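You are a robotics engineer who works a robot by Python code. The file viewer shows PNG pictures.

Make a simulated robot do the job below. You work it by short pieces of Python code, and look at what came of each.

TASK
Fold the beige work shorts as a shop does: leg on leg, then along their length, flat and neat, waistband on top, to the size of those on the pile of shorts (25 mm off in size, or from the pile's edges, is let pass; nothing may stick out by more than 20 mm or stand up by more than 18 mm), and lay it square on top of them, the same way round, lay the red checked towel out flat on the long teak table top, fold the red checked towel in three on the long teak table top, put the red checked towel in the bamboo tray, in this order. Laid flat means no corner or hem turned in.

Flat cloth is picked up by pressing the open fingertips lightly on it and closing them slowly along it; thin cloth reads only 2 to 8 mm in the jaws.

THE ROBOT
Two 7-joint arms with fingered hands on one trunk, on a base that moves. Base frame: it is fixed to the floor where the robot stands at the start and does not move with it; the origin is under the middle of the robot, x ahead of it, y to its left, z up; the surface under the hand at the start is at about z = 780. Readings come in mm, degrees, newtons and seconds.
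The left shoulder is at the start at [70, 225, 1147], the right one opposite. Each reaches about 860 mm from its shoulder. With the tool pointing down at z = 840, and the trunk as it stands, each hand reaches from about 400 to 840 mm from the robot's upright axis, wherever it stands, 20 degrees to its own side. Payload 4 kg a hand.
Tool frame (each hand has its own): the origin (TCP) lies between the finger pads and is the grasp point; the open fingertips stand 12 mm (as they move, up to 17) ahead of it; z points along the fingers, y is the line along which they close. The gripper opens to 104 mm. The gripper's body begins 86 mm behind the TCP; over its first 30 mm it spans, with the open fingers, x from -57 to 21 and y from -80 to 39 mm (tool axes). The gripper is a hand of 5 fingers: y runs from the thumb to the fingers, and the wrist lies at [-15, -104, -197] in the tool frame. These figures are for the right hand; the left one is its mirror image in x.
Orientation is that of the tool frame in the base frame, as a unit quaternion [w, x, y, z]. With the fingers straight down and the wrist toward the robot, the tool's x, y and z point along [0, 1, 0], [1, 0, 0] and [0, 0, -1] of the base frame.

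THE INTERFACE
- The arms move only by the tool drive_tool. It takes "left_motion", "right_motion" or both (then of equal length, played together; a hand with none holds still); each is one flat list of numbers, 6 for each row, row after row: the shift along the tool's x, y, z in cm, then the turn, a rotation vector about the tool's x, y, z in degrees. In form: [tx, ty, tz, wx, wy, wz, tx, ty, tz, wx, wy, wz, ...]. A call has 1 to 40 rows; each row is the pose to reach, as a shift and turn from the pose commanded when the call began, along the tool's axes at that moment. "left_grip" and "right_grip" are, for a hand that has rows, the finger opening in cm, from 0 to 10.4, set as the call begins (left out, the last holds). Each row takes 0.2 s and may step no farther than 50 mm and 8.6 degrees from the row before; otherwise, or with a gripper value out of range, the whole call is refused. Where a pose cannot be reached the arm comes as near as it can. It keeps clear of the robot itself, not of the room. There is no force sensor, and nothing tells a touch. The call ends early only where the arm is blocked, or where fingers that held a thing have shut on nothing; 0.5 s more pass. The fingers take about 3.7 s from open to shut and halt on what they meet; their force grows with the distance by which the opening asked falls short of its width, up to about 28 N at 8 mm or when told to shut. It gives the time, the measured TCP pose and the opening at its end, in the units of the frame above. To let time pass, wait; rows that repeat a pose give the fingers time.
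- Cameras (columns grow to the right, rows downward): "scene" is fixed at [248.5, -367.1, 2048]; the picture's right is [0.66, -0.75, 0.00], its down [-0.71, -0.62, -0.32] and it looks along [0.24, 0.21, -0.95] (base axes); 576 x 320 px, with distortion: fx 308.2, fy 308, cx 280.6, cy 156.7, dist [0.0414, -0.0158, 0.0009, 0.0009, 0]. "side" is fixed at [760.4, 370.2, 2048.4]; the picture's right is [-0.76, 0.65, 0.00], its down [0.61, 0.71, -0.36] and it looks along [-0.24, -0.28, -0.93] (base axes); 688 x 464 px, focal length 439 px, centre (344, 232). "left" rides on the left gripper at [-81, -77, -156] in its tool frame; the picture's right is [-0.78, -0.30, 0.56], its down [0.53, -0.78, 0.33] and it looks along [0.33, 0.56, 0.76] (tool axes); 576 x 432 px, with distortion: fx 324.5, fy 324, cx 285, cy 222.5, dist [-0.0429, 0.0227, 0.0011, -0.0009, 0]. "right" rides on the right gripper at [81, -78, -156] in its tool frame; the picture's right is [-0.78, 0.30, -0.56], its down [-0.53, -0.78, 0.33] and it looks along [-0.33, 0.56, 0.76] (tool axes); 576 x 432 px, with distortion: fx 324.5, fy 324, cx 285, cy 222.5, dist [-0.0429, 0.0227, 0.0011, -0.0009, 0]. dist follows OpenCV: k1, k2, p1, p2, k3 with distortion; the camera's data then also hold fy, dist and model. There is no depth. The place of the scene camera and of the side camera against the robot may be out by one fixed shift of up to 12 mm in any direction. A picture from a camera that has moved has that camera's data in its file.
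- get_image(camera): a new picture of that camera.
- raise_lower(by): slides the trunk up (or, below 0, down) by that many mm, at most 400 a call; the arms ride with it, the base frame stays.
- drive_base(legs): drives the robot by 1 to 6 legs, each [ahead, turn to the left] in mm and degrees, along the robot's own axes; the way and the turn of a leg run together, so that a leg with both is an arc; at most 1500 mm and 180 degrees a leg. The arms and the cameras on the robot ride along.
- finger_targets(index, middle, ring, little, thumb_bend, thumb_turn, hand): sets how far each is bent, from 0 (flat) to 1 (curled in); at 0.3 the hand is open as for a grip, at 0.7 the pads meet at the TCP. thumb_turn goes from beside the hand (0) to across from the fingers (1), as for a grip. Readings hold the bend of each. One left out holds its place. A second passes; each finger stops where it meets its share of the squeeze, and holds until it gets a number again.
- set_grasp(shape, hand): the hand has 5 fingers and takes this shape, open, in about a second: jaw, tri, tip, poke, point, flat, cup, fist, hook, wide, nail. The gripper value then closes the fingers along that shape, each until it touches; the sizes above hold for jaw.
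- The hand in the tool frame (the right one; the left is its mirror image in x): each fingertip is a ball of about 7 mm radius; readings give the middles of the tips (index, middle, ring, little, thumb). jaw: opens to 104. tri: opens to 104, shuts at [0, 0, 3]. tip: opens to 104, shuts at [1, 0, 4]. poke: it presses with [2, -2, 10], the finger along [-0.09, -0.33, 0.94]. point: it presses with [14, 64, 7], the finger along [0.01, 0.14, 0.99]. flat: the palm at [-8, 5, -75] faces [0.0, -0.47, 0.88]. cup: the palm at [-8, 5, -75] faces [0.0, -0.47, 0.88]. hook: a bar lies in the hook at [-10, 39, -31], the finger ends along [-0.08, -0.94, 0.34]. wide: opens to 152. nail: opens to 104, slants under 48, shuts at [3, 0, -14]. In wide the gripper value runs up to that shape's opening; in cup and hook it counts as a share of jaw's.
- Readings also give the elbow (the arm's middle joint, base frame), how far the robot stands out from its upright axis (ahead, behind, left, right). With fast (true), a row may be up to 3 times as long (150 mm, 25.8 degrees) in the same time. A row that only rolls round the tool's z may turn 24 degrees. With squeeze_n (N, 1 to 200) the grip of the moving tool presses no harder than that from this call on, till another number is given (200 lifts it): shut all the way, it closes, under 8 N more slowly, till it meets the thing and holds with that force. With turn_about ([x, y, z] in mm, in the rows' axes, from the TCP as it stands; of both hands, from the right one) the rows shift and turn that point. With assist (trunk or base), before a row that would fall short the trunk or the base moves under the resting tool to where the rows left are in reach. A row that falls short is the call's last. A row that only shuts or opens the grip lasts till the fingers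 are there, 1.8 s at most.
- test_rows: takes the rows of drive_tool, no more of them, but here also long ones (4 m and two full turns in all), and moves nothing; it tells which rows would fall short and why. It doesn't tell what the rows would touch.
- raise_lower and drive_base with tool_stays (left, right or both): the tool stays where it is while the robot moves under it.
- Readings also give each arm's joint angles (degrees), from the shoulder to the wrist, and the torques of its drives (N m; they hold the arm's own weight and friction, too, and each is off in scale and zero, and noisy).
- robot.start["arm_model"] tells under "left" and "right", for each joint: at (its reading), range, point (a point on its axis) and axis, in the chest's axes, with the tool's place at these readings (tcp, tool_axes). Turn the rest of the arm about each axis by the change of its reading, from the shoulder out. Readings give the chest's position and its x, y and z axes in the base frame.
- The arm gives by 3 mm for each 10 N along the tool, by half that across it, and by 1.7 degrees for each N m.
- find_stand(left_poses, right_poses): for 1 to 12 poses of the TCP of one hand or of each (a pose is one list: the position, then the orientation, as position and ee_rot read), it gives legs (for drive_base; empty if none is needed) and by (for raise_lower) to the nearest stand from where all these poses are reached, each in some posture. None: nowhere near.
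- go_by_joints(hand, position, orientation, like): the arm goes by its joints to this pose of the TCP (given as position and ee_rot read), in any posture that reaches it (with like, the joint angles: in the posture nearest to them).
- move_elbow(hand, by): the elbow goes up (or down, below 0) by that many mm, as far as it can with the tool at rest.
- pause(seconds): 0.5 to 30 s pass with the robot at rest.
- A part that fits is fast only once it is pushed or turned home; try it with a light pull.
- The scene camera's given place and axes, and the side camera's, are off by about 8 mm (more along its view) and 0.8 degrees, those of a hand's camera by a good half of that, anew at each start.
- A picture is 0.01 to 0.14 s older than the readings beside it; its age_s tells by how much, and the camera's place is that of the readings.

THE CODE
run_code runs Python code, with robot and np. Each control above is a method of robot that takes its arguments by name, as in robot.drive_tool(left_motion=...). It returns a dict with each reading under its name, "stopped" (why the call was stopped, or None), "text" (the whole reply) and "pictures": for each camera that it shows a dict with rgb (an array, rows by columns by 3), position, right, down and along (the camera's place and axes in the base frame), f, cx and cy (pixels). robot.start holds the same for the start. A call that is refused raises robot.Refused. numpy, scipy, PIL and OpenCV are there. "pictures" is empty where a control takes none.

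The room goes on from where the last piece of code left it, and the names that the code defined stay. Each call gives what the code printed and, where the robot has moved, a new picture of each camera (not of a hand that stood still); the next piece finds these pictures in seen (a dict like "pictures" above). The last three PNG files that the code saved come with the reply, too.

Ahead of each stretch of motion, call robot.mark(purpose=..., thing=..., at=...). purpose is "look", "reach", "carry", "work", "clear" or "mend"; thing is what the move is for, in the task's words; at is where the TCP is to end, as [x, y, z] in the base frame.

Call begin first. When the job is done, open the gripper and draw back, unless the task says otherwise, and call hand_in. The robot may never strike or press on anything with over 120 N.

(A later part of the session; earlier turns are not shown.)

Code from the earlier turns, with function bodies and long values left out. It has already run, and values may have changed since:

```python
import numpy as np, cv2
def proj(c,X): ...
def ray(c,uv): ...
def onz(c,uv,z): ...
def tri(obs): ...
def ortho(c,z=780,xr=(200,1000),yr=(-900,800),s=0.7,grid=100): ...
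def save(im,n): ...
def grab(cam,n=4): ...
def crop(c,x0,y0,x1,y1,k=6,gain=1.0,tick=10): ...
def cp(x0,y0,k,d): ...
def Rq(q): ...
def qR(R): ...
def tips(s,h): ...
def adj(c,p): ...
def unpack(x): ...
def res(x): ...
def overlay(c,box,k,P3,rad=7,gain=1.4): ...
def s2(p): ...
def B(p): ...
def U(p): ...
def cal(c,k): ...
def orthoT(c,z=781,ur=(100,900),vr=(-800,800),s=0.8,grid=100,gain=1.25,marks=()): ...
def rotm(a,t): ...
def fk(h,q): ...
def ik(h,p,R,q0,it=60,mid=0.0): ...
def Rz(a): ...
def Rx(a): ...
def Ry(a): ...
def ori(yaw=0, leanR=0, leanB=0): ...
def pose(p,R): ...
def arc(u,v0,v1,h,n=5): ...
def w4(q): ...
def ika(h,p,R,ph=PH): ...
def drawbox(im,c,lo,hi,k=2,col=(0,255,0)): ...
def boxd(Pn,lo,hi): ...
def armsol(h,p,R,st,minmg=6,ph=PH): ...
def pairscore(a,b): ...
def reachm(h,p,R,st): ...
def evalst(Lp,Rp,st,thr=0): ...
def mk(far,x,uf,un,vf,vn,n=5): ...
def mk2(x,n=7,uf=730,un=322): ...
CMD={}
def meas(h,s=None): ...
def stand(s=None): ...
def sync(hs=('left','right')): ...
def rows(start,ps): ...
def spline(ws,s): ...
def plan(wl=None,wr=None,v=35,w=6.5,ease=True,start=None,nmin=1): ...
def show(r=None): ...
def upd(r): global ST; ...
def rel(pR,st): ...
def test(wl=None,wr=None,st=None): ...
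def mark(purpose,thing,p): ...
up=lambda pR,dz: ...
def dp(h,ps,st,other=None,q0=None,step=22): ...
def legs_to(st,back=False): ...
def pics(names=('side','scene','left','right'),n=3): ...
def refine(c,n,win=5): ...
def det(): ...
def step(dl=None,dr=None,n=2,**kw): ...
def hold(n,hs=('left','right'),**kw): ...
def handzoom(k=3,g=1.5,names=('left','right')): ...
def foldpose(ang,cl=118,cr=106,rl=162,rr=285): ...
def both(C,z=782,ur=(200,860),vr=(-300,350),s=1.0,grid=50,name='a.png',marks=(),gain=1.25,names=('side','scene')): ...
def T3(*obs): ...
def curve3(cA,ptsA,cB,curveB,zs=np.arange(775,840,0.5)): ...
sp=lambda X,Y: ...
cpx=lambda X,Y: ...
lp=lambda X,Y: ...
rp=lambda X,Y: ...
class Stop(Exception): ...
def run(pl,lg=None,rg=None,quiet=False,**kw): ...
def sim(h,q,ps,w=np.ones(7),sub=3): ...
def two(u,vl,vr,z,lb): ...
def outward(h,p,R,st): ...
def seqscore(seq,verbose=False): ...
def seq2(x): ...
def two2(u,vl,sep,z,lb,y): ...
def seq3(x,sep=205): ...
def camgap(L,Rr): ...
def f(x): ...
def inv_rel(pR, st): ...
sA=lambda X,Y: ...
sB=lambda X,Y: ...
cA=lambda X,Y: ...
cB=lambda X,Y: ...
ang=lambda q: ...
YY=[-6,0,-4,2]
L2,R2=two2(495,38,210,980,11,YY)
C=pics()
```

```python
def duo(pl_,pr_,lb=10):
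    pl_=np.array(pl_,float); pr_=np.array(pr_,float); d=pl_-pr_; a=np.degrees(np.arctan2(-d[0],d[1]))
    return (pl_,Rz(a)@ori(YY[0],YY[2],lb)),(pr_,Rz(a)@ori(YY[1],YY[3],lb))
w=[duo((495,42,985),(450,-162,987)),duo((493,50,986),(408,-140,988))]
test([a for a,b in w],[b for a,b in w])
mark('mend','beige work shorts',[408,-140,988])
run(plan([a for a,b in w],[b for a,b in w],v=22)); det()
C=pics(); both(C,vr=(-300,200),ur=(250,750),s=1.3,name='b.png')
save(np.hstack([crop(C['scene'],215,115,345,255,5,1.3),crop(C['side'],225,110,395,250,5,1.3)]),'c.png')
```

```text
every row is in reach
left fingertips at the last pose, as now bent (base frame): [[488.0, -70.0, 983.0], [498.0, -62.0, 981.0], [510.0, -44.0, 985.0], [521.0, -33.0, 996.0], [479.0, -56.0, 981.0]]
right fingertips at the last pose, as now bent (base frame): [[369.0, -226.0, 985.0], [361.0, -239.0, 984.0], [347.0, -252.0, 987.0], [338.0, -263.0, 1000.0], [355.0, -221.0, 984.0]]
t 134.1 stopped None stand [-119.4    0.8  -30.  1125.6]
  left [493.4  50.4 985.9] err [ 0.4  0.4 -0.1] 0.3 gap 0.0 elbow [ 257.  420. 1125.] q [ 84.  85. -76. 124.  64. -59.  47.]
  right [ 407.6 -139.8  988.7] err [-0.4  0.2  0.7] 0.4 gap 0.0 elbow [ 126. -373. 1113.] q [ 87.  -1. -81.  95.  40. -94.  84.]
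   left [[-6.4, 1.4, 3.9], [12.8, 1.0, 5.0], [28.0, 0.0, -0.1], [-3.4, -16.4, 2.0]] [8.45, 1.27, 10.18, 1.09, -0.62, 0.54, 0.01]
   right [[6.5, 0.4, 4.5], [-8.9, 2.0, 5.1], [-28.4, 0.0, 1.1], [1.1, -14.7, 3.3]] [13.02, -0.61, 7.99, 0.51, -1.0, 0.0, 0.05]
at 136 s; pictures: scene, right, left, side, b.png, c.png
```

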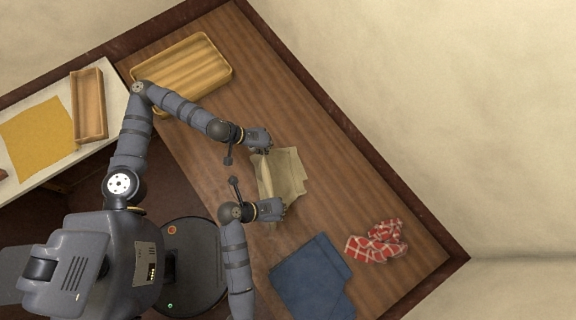

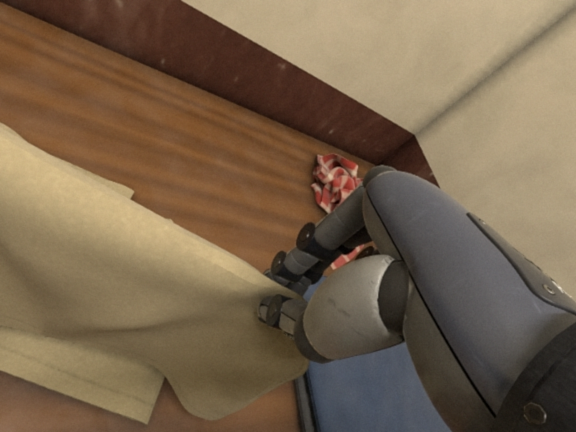

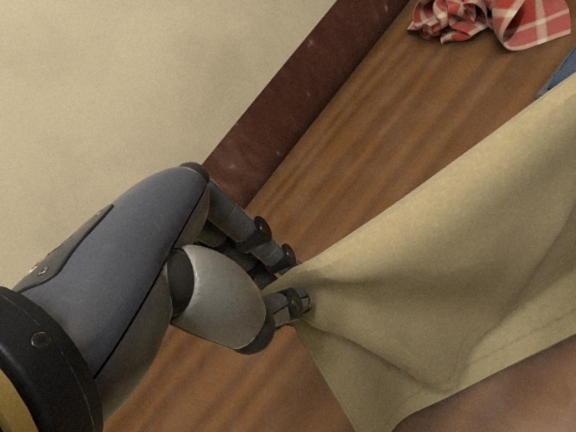

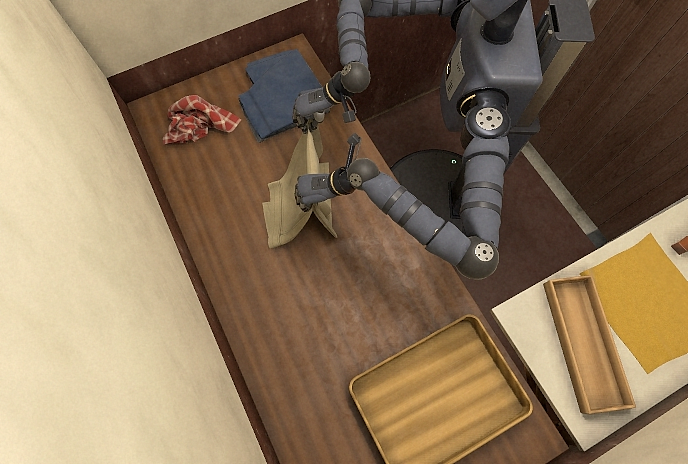

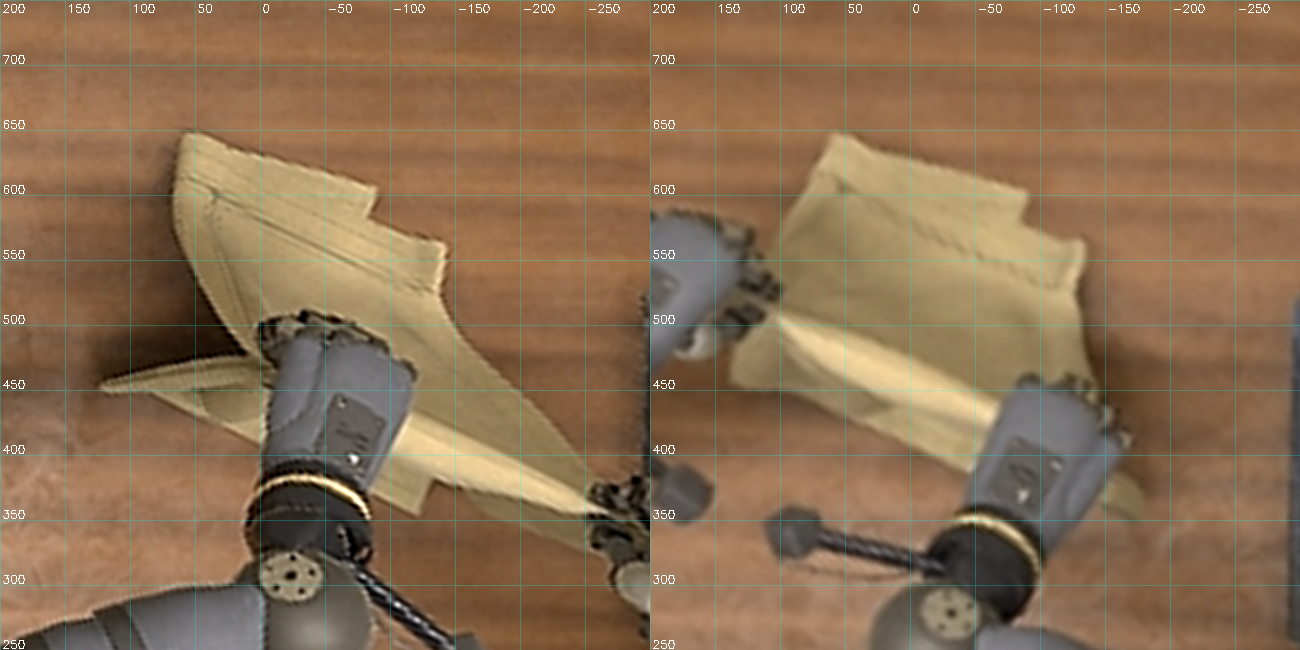

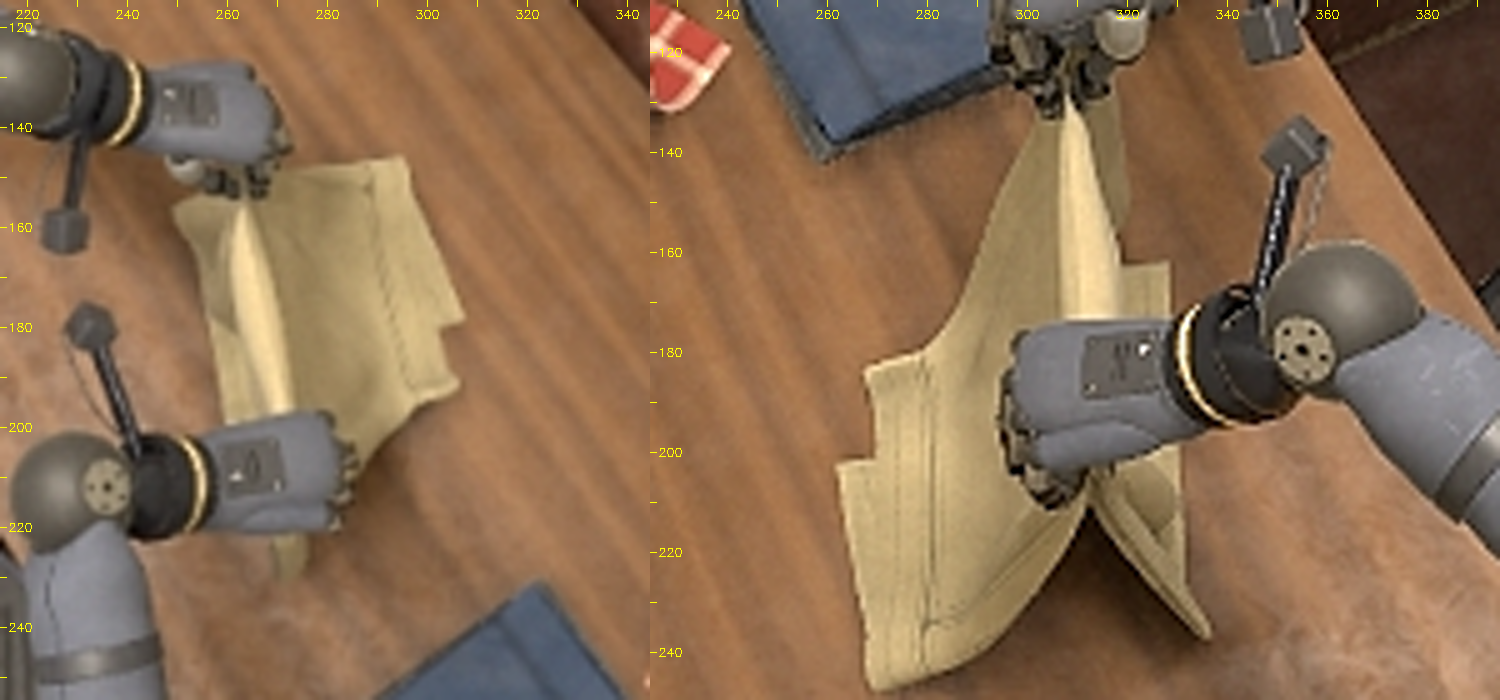

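```python
w=[duo((494,50,984),(421,-110,976)),duo((507,46,965),(448,-116,935)),duo((520,43,946),(474,-124,893))]
w=[((a[0],CMD['left'][1]),(b[0],CMD['right'][1])) for a,b in w]
test([a for a,b in w],[b for a,b in w])
run(plan([a for a,b in w],[b for a,b in w],v=20)); det()
C=pics(); both(C,vr=(-300,200),ur=(250,750),s=1.3,name='b.png')
```

```text
every row is in reach
left fingertips at the last pose, as now bent (base frame): [[514.0, -84.0, 943.0], [526.0, -70.0, 941.0], [535.0, -57.0, 945.0], [546.0, -46.0, 956.0], [503.0, -69.0, 941.0]]
right fingertips at the last pose, as now bent (base frame): [[437.0, -226.0, 890.0], [429.0, -239.0, 889.0], [415.0, -252.0, 892.0], [406.0, -263.0, 905.0], [422.0, -221.0, 889.0]]
t 138.3 stopped None stand [-119.8    0.4  -30.  1125.2]
  left [519.9  43.2 945.9] err [-0.1  0.2 -0.1] 0.2 gap 0.0 elbow [ 270.  409. 1117.] q [ 79.  82. -80. 119.  58. -53.  48.]
  right [ 473.1 -124.1  893.6] err [-0.9 -0.1  0.6] 0.2 gap 0.0 elbow [ 140. -327. 1075.] q [ 81.  -9. -90.  75.  35. -79.  84.]
   left [[-6.4, 1.4, 3.9], [12.8, 1.0, 5.0], [28.0, 0.0, -0.1], [-3.4, -16.4, 2.0]] [8.58, 1.59, 9.73, 0.68, -0.66, 0.77, 0.03]
   right [[6.5, 0.4, 4.5], [-8.9, 2.0, 5.1], [-28.4, 0.0, 1.1], [1.1, -14.7, 3.3]] [13.46, -1.51, 6.98, 1.83, -1.04, 0.14, 0.06]
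at 138 s; pictures: scene, right, left, side, b.png
```

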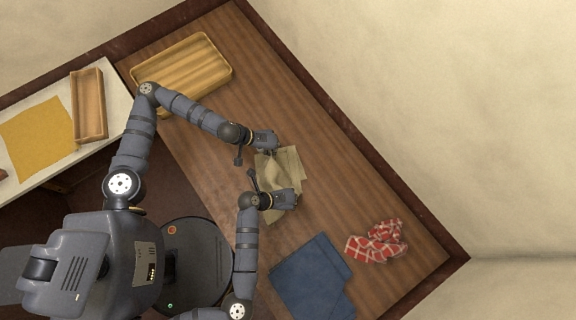

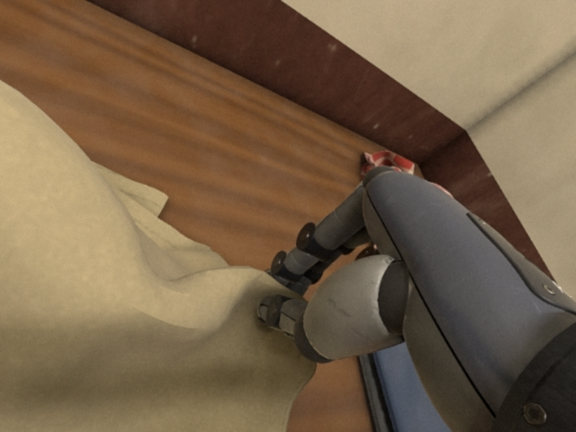

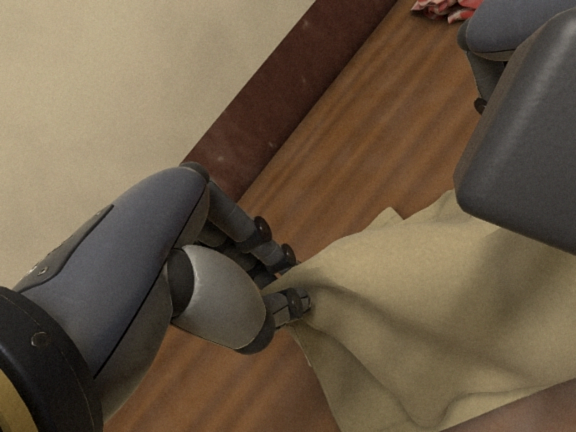

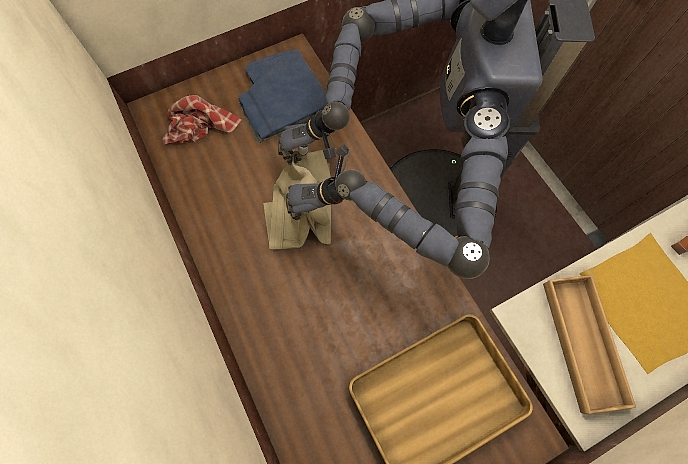

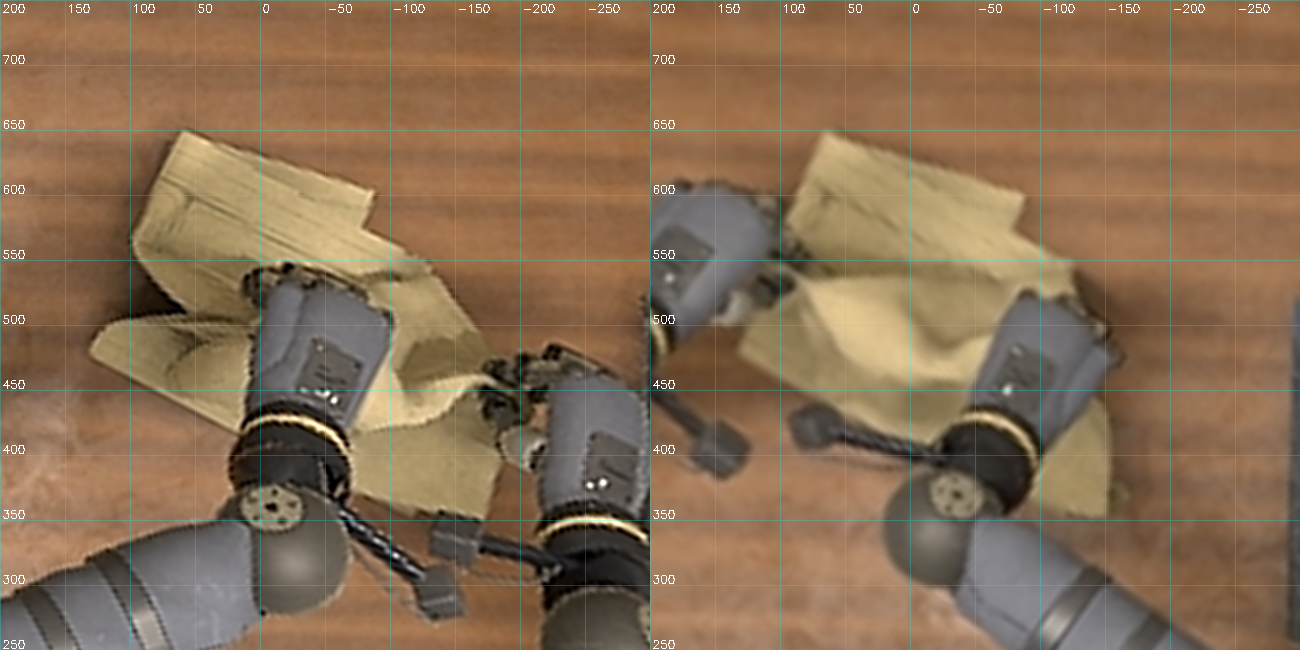

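```python
ORr=CMD['right'][1]; OH=ori(-15,2,1)
ps=[(CMD['right'][0]+np.array([0,-1,1.])*i,ORr) for i in (0,0,1,3)]
wr=[(np.array([460,-150,922.]),ORr),(np.array([400,-130,890.]),ori(-18,2,4)),(np.array([392,-92,820.]),OH),(np.array([394,-90,794.]),OH)]
test(None,wr)
ps+=plan(None,wr,v=24,start={'right':ps[-1]})['right']
run({'right':ps},rg=24); det()
C=pics(); both(C,vr=(-300,200),ur=(250,750),s=1.3,name='b.png')
```

```text
every row is in reach
right fingertips at the last pose, as now bent (base frame): [[366.0, -173.0, 791.0], [360.0, -187.0, 790.0], [348.0, -202.0, 793.0], [343.0, -216.0, 806.0], [350.0, -171.0, 792.0]]
t 142.5 stopped None stand [-120.7    0.4  -30.  1124.2]
  left [519.   42.8 946.2] err [-1.  -0.2  0.2] 0.2 gap 0.0 elbow [ 270.  409. 1116.] q [ 80.  82. -79. 119.  58. -53.  48.]
  right [393.7 -90.1 799.8] err [-0.3 -0.1  5.8] 0.6 gap 24.8 elbow [ 116. -346. 1010.] q [ 70.  -4. -92.  86.  33. -78.  81.]
   left [[-6.4, 1.4, 3.9], [12.8, 1.0, 5.0], [28.0, 0.0, -0.1], [-3.4, -16.4, 2.0]] [9.4, 1.59, 10.53, 0.24, -0.83, 0.69, -0.04]
   right [[6.6, 18.1, 3.6], [-11.2, 19.3, 3.6], [-27.2, 18.8, -0.8], [1.2, -21.1, 3.0]] [8.01, -2.05, 3.09, 2.01, 0.42, -0.1, -0.06]
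at 143 s; pictures: scene, right, side, b.png
```

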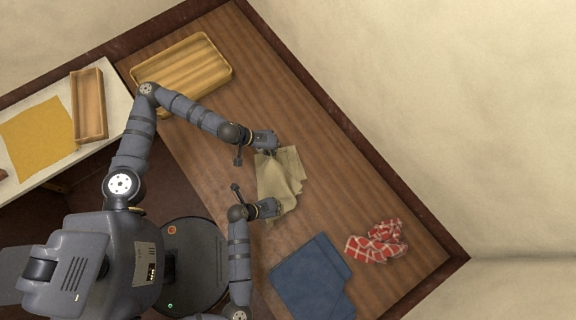

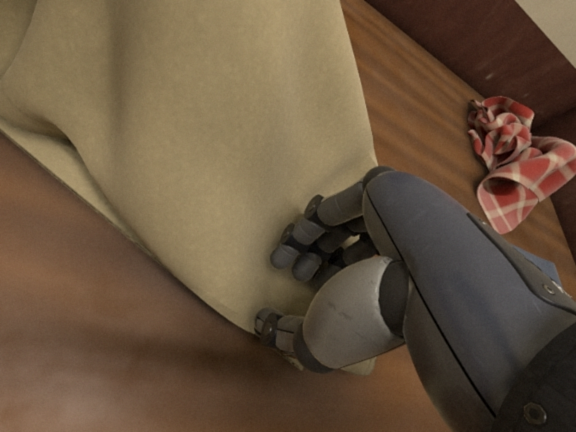

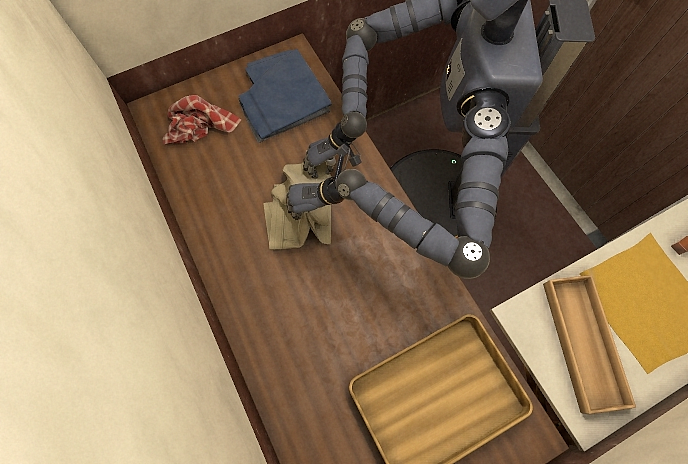

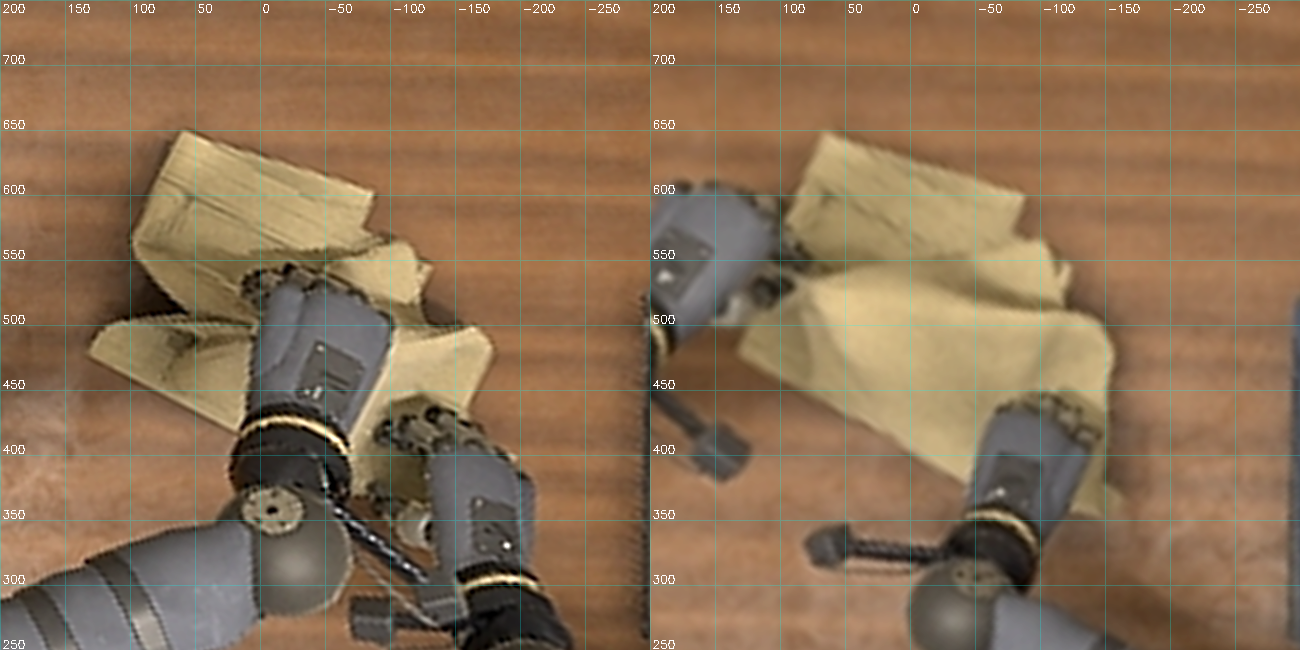

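```python
OH=ori(-12,0,14)
run({'right':[(np.array([395,-90,803.]),ori(-14,1,5)),(np.array([400,-92,806.]),ori(-13,1,10)),(np.array([402,-93,802.]),OH),(np.array([402,-93,797.5]),OH)]}); det()
OLh=CMD['left'][1]
wl=[(np.array([480,40,925.]),ori(-24,-4,9)),(np.array([430,36,880.]),ori(-17,-4,6))]
wr=[(np.array([350,-132,797.5]),ori(-8,0,14)),(np.array([298,-170,797.5]),ori(-4,0,14))]
test(wl,wr)
run(plan(wl,wr,v=14)); det()
C=pics(); both(C,vr=(-300,200),ur=(180,700),s=1.3,name='b.png')
```

```text
t 143.9 stopped None stand [-120.1    0.4  -30.  1124.2]
  left [519.7  43.2 946.3] err [-0.3  0.2  0.3] 0.2 gap 0.0 elbow [ 270.  409. 1116.] q [ 80.  82. -79. 119.  58. -53.  48.]
  right [400.8 -92.5 800.9] err [-1.2  0.5  3.4] 0.3 gap 25.4 elbow [ 101. -357.  987.] q [ 66.  -1. -94.  92.  16. -76.  85.]
   left [[-6.4, 1.4, 3.9], [12.8, 1.0, 5.0], [28.0, 0.0, -0.1], [-3.1, -14.6, 2.2]] [8.32, 1.68, 10.14, 0.96, -0.59, 0.64, -0.02]
   right [[5.7, 19.7, 4.0], [-10.6, 19.5, 4.0], [-27.2, 18.8, -0.8], [-0.1, -18.9, 2.1]] [10.18, -3.35, 5.23, 2.5, -0.5, -0.01, -0.02]
every row is in reach
left fingertips at the last pose, as now bent (base frame): [[426.0, -70.0, 876.0], [435.0, -53.0, 875.0], [441.0, -39.0, 879.0], [449.0, -26.0, 891.0], [413.0, -59.0, 876.0]]
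right fingertips at the last pose, as now bent (base frame): [[272.0, -234.0, 799.0], [266.0, -250.0, 799.0], [260.0, -265.0, 802.0], [254.0, -281.0, 814.0], [234.0, -229.0, 792.0]]
t 146.7 stopped None stand [-119.8    0.3  -30.  1124.4]
  left [429.8  36.2 880.1] err [-0.2  0.2  0.1] 0.3 gap 0.0 elbow [ 278.  401. 1100.] q [ 71.  80. -84. 136.  35. -70.  81.]
  right [ 297.1 -170.8  797.9] err [-0.9 -0.8  0.4] 0.2 gap 22.5 elbow [  25. -462.  994.] q [ 66.  22. -99. 119.  12. -74.  83.]
   left [[-6.4, 1.4, 3.9], [12.8, 1.0, 5.0], [28.0, 0.0, -0.1], [-1.9, -15.6, 1.2]] [6.99, 3.12, 8.22, 2.46, -0.88, 0.24, -0.02]
   right [[5.8, 19.6, 4.1], [-10.6, 19.5, 4.0], [-27.0, 20.0, 1.1], [-0.1, -19.5, 3.2]] [10.88, -1.09, 6.82, 4.02, -0.97, 0.18, 0.02]
at 147 s; pictures: scene, right, left, side, b.png
```

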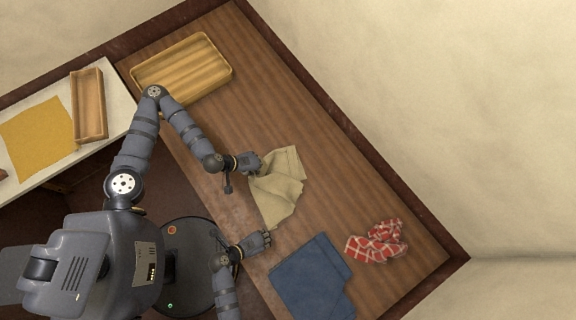

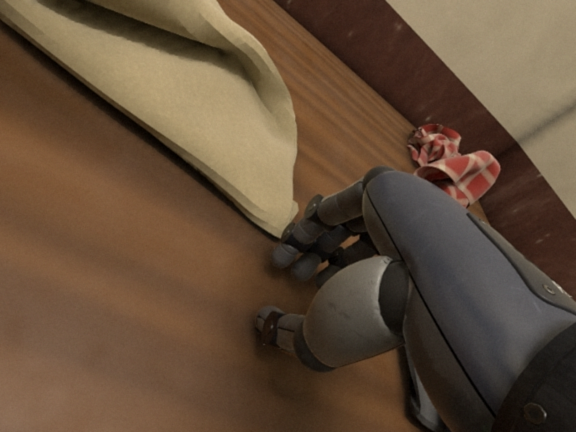

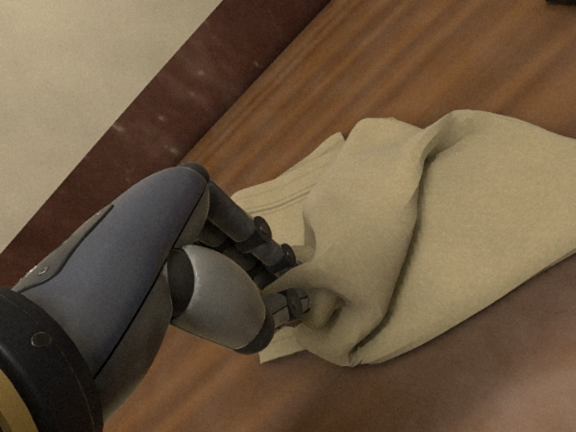

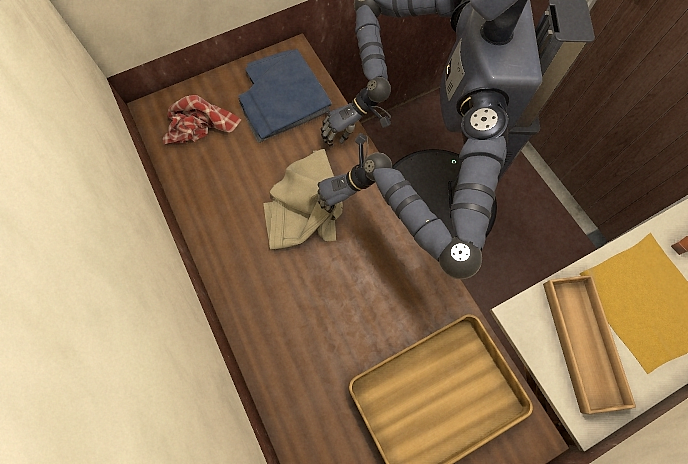

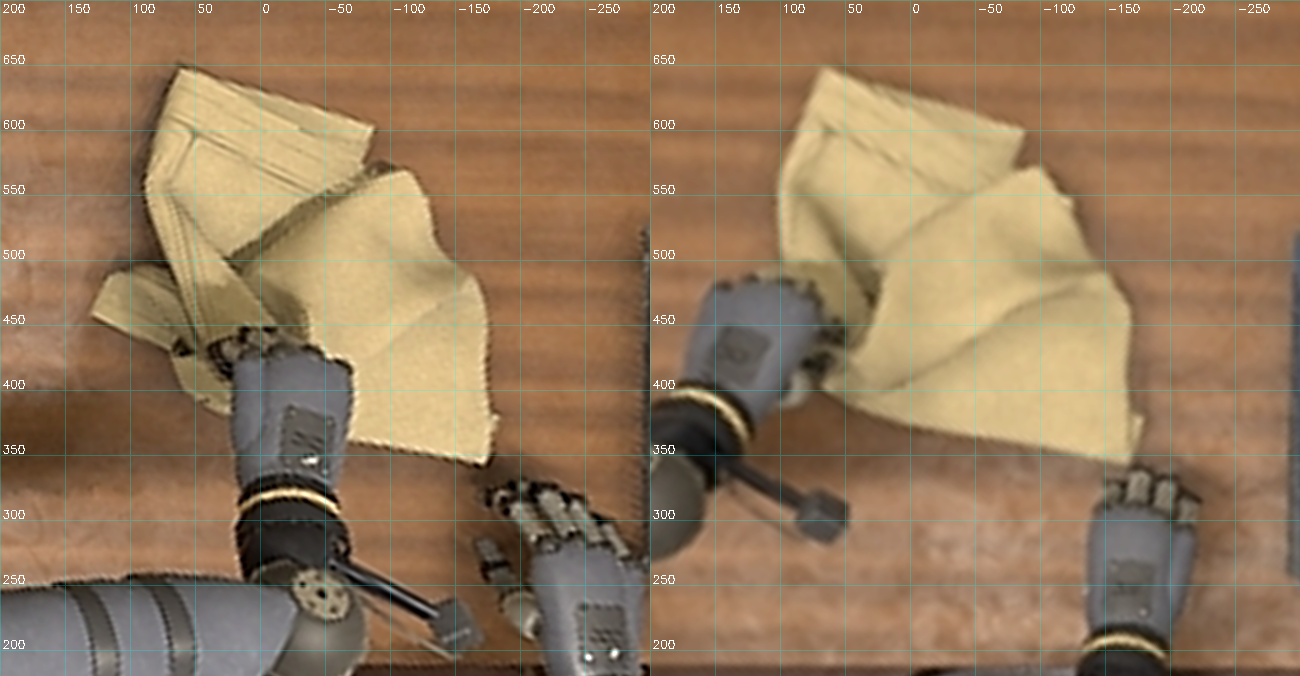

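```python
C=pics(n=6)
save(crop(C['right'],0,0,340,270,4,1.5),'a.png')
save(crop(C['left'],210,90,576,400,3,1.5),'b.png')
save(np.hstack([crop(C['scene'],235,135,320,240,7,1.3),crop(C['side'],255,135,360,255,6,1.3)[:735] if False else np.pad(crop(C['side'],255,135,360,255,6,1.3),((0,15),(0,0),(0,0)))]),'c.png')
```

```text
at 147 s; pictures: a.png, b.png, c.png
```

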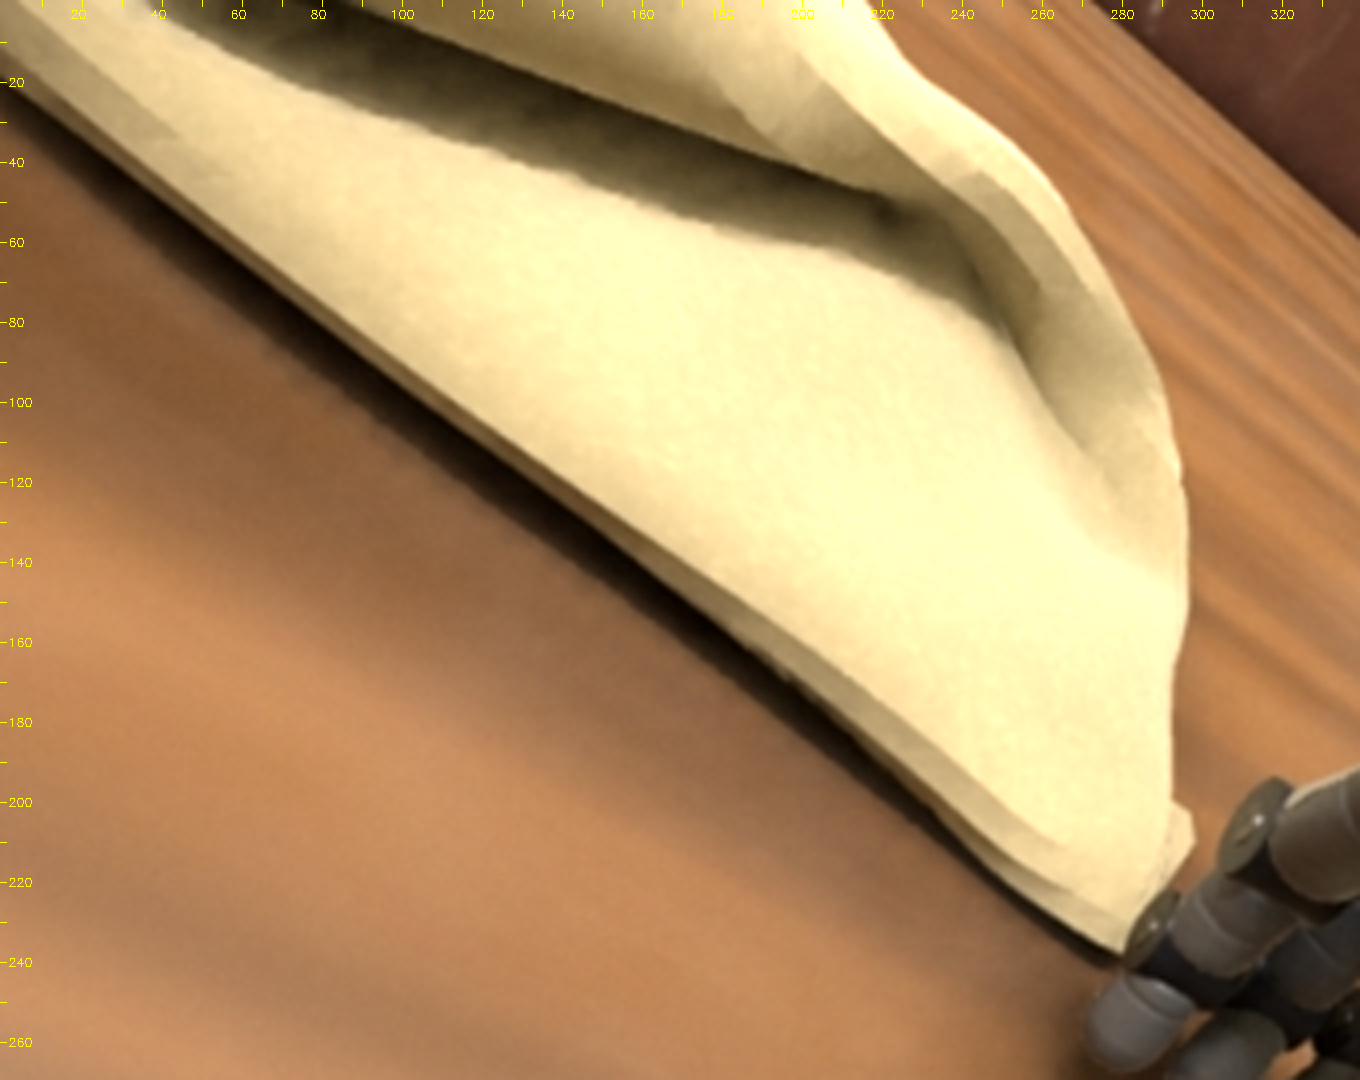

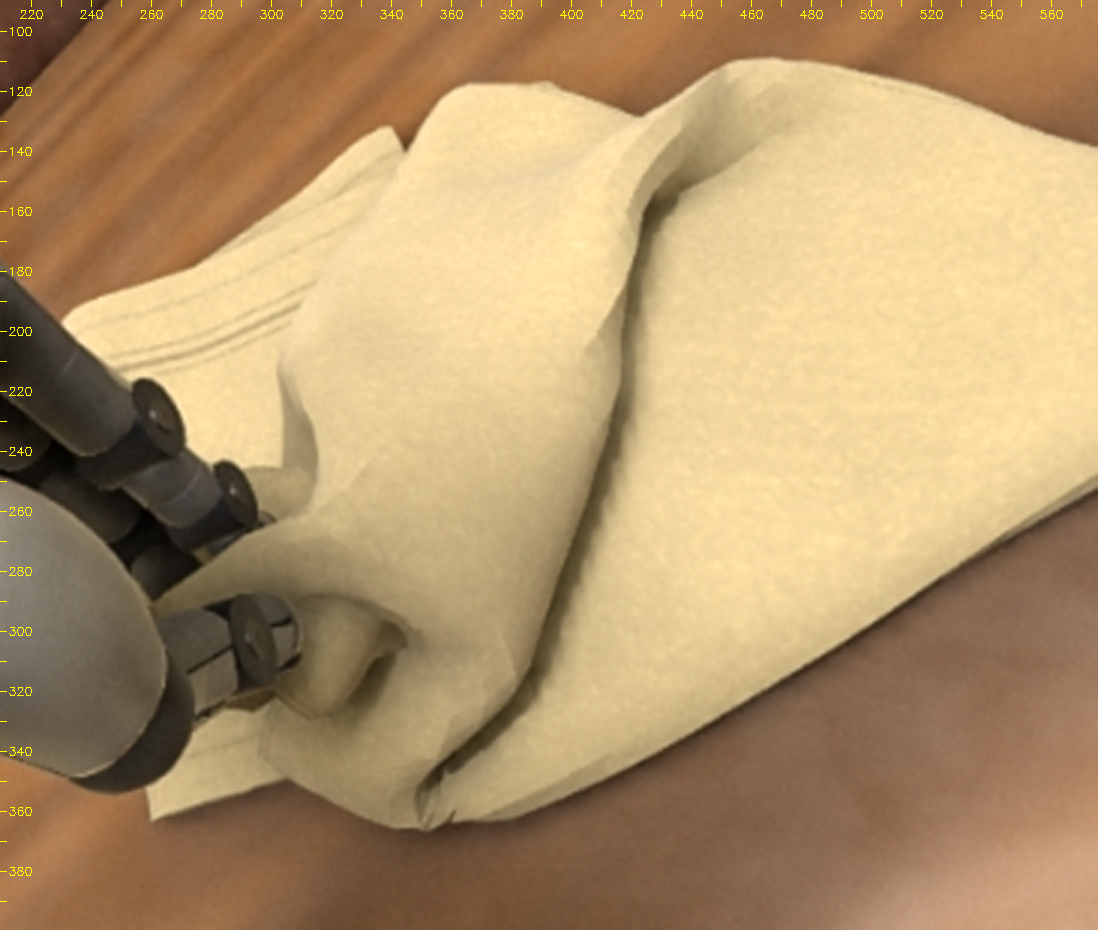

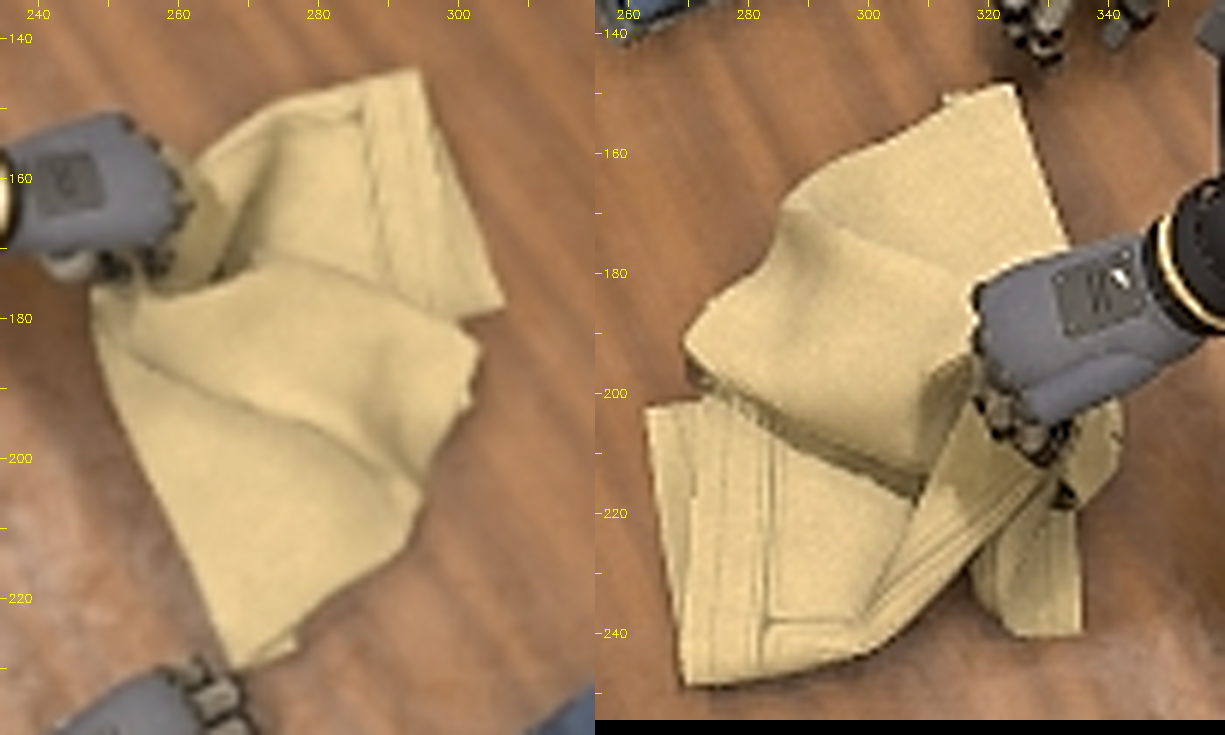

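```python
print('bulge corner'); T3((C['side'],(269.3,191.5)),(C['scene'],(303,184.3)),(C['left'],(364,119)))
print('tip'); T3((C['scene'],(301.5,192)),(C['left'],(393,118)))
print('second crest'); T3((C['side'],(286,168)),(C['scene'],(294.5,204)),(C['left'],(458,111)))
print('lower waist corner'); T3((C['side'],(263,202.3)),(C['scene'],(306.5,178.3)),(C['left'],(339,132)))
print('centre corner'); T3((C['side'],(269.5,248.5)),(C['scene'],(294,144.5)))
print('hem fold corner'); T3((C['side'],(324,148.5)),(C['scene'],(267.5,229.7)),(C['right'],(280,237)))
```

```text
bulge corner
[ 568.4 -105.   798.1] [1.5, 2.4, 2.5]
tip
[ 544.3 -124.2  792.2] [0.1, 0.1]
second crest
[ 488.3 -150.2  803.3] [2.6, 2.1, 2.3]
lower waist corner
[600.8 -88.  780.8] [1.6, 1.5, 0.6]
centre corner
[647.   64.1 788.9] [1.1, 1.1]
hem fold corner
[ 342.9 -168.2  786.4] [2.2, 2.4, 1.6]
at 147 s; pictures: none, as the robot has not moved
```

```python
mark('mend','beige work shorts',[478,-132,801])
OL=ori(-17,-4,4); OR=ori(25,0,0)
wl=[(np.array([412,42,850.]),OL),(np.array([398,48,822.]),OL)]
wr=[(np.array([330,-172,850.]),ori(2,0,8)),(np.array([455,-143,850.]),ori(20,0,2)),(np.array([476,-134,800.]),OR)]
test([wl[0]]+wl,wr)
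pl=plan(wl,None,v=22); pr=plan(None,wr,v=26)
n=len(pr['right']); pl['left']+= [pl['left'][-1]]*(n-len(pl['left']))
run({'left':pl['left'],'right':pr['right']},rg=50); det()
C=handzoom(names=('right',))
```

```text
every row is in reach
left fingertips at the last pose, as now bent (base frame): [[398.0, -51.0, 818.0], [406.0, -34.0, 816.0], [413.0, -20.0, 821.0], [421.0, -7.0, 832.0], [384.0, -38.0, 819.0]]
right fingertips at the last pose, as now bent (base frame): [[449.0, -230.0, 797.0], [453.0, -247.0, 797.0], [457.0, -262.0, 800.0], [461.0, -278.0, 813.0], [412.0, -244.0, 798.0]]
t 150.0 stopped None stand [-119.9    0.3  -30.  1125. ]
  left [398.1  48.1 823. ] err [0.1 0.1 1. ] 0.2 gap 0.0 elbow [ 272.  405. 1090.] q [ 62.  80. -89. 138.  24. -67.  89.]
  right [ 475.3 -134.4  800.9] err [-0.7 -0.4  0.9] 0.3 gap 47.7 elbow [ 124. -352. 1045.] q [ 76.  -4. -92.  60.  70. -46.  13.]
   left [[-6.4, 1.4, 3.9], [12.8, 1.0, 5.0], [28.0, 0.0, -0.1], [-1.9, -15.6, 1.2]] [6.03, 4.31, 7.06, 3.32, -0.44, -0.01, -0.08]
   right [[5.0, 31.4, 3.1], [-10.4, 31.2, 3.9], [-28.6, 33.6, 1.0], [-0.4, -33.2, 3.1]] [13.82, -1.88, 6.21, 2.26, -0.22, 0.91, 0.09]
at 150 s; pictures: scene, right, left, side, h.png
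```

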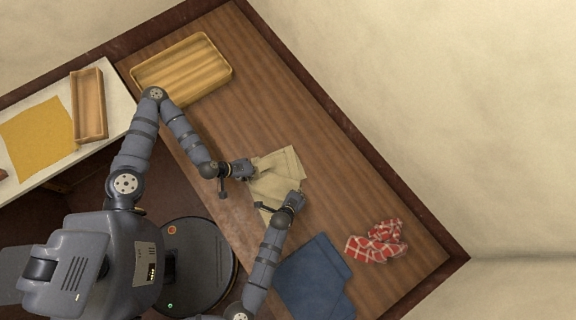

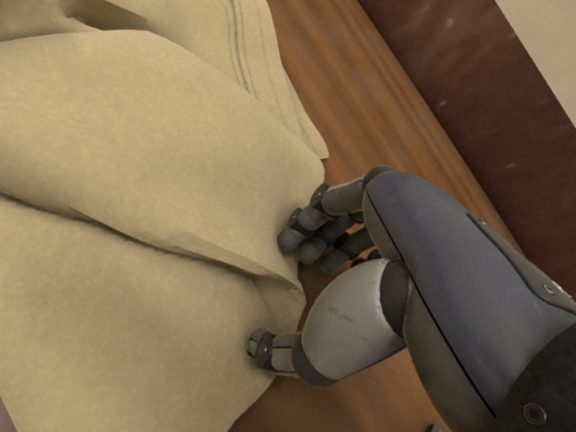

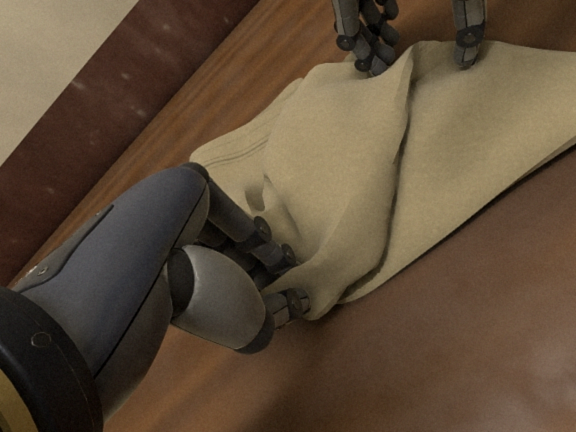

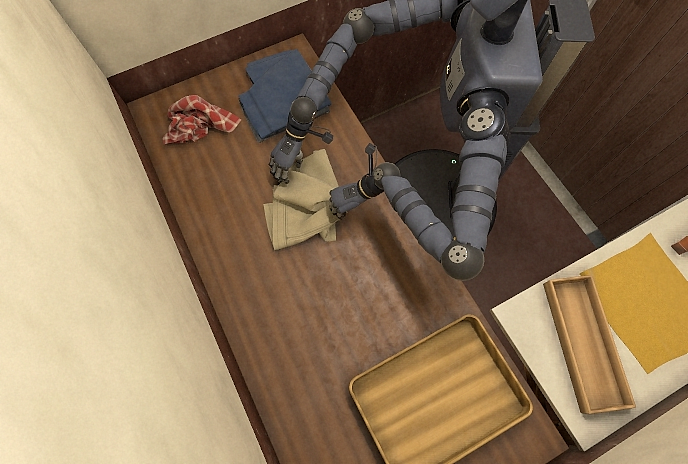

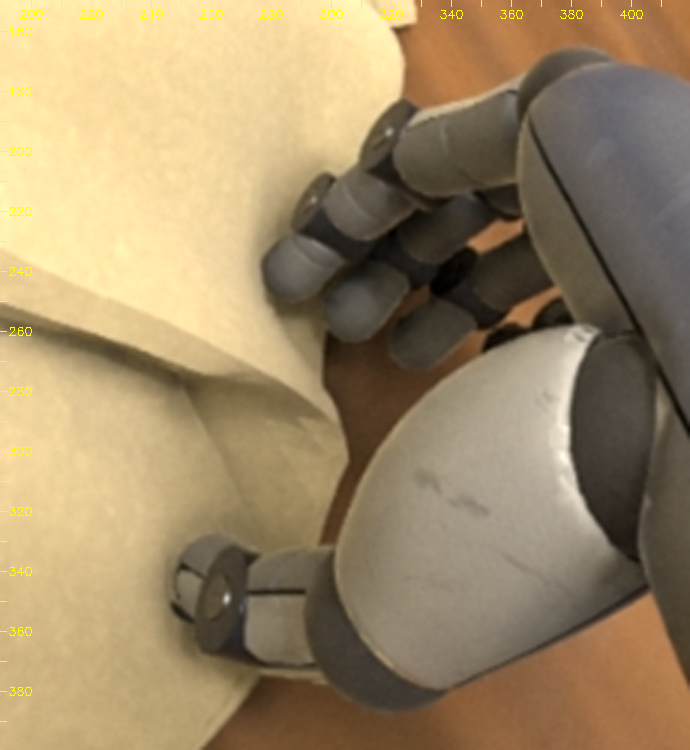

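```python
hold(9,lg=44,rg=0,quiet=True); det()
wl=[(np.array([400,52,860.]),OL),(np.array([425,80,905.]),ori(-30,-3,6)),(np.array([460,100,925.]),ori(-48,-2,8))]
wr=[(np.array([468,-140,850.]),OR),(np.array([425,-165,900.]),ori(18,0,4)),(np.array([355,-190,870.]),ori(10,0,6))]
test(wl,wr)
run(plan(wl,wr,v=24)); det()
C=pics(); both(C,vr=(-300,200),ur=(180,700),s=1.3,name='b.png')
```

```text
left [[-6.3, 29.2, 4.3], [11.0, 29.2, 4.7], [28.4, 28.6, 0.0], [0.3, -29.8, 3.0]] [6.89, 4.18, 7.9, 2.49, -0.79, 0.03, -0.09]
   right [[6.7, 4.9, 4.9], [-12.4, 4.7, 4.0], [-27.5, 0.0, 0.9], [1.1, -8.7, 4.2]] [13.75, -2.42, 6.12, 2.3, -0.13, 0.76, 0.05]
every row is in reach
left fingertips at the last pose, as now bent (base frame): [[480.0, -37.0, 924.0], [495.0, -29.0, 925.0], [509.0, -20.0, 931.0], [522.0, -15.0, 944.0], [457.0, 18.0, 918.0]]
right fingertips at the last pose, as now bent (base frame): [[307.0, -260.0, 866.0], [305.0, -279.0, 867.0], [300.0, -295.0, 870.0], [300.0, -309.0, 884.0], [293.0, -265.0, 866.0]]
t 157.4 stopped None stand [-119.7    0.3  -30.  1124.5]
  left [459.8 100.4 925.4] err [-0.2  0.4  0.4] 0.3 gap 44.7 elbow [ 204.  454. 1135.] q [ 71.  97. -76. 127.  71. -44.  19.]
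  right [ 354.6 -190.2  870.4] err [-0.4 -0.2  0.4] 0.5 gap 0.0 elbow [  48. -473. 1079.] q [ 82.  21. -93. 107.  46. -60.  57.]
   left [[-6.3, 29.2, 4.3], [11.0, 29.2, 4.7], [27.8, 30.0, 0.2], [0.3, -29.8, 3.0]] [4.53, 4.08, 9.16, 1.0, -0.46, 0.76, 0.0]
   right [[7.0, 6.2, 4.7], [-12.4, 4.7, 4.0], [-27.5, 0.0, 0.9], [0.0, -9.7, 3.8]] [13.12, 0.65, 8.04, 1.44, -0.63, 0.48, 0.01]
at 158 s; pictures: scene, right, left, side, b.png
```

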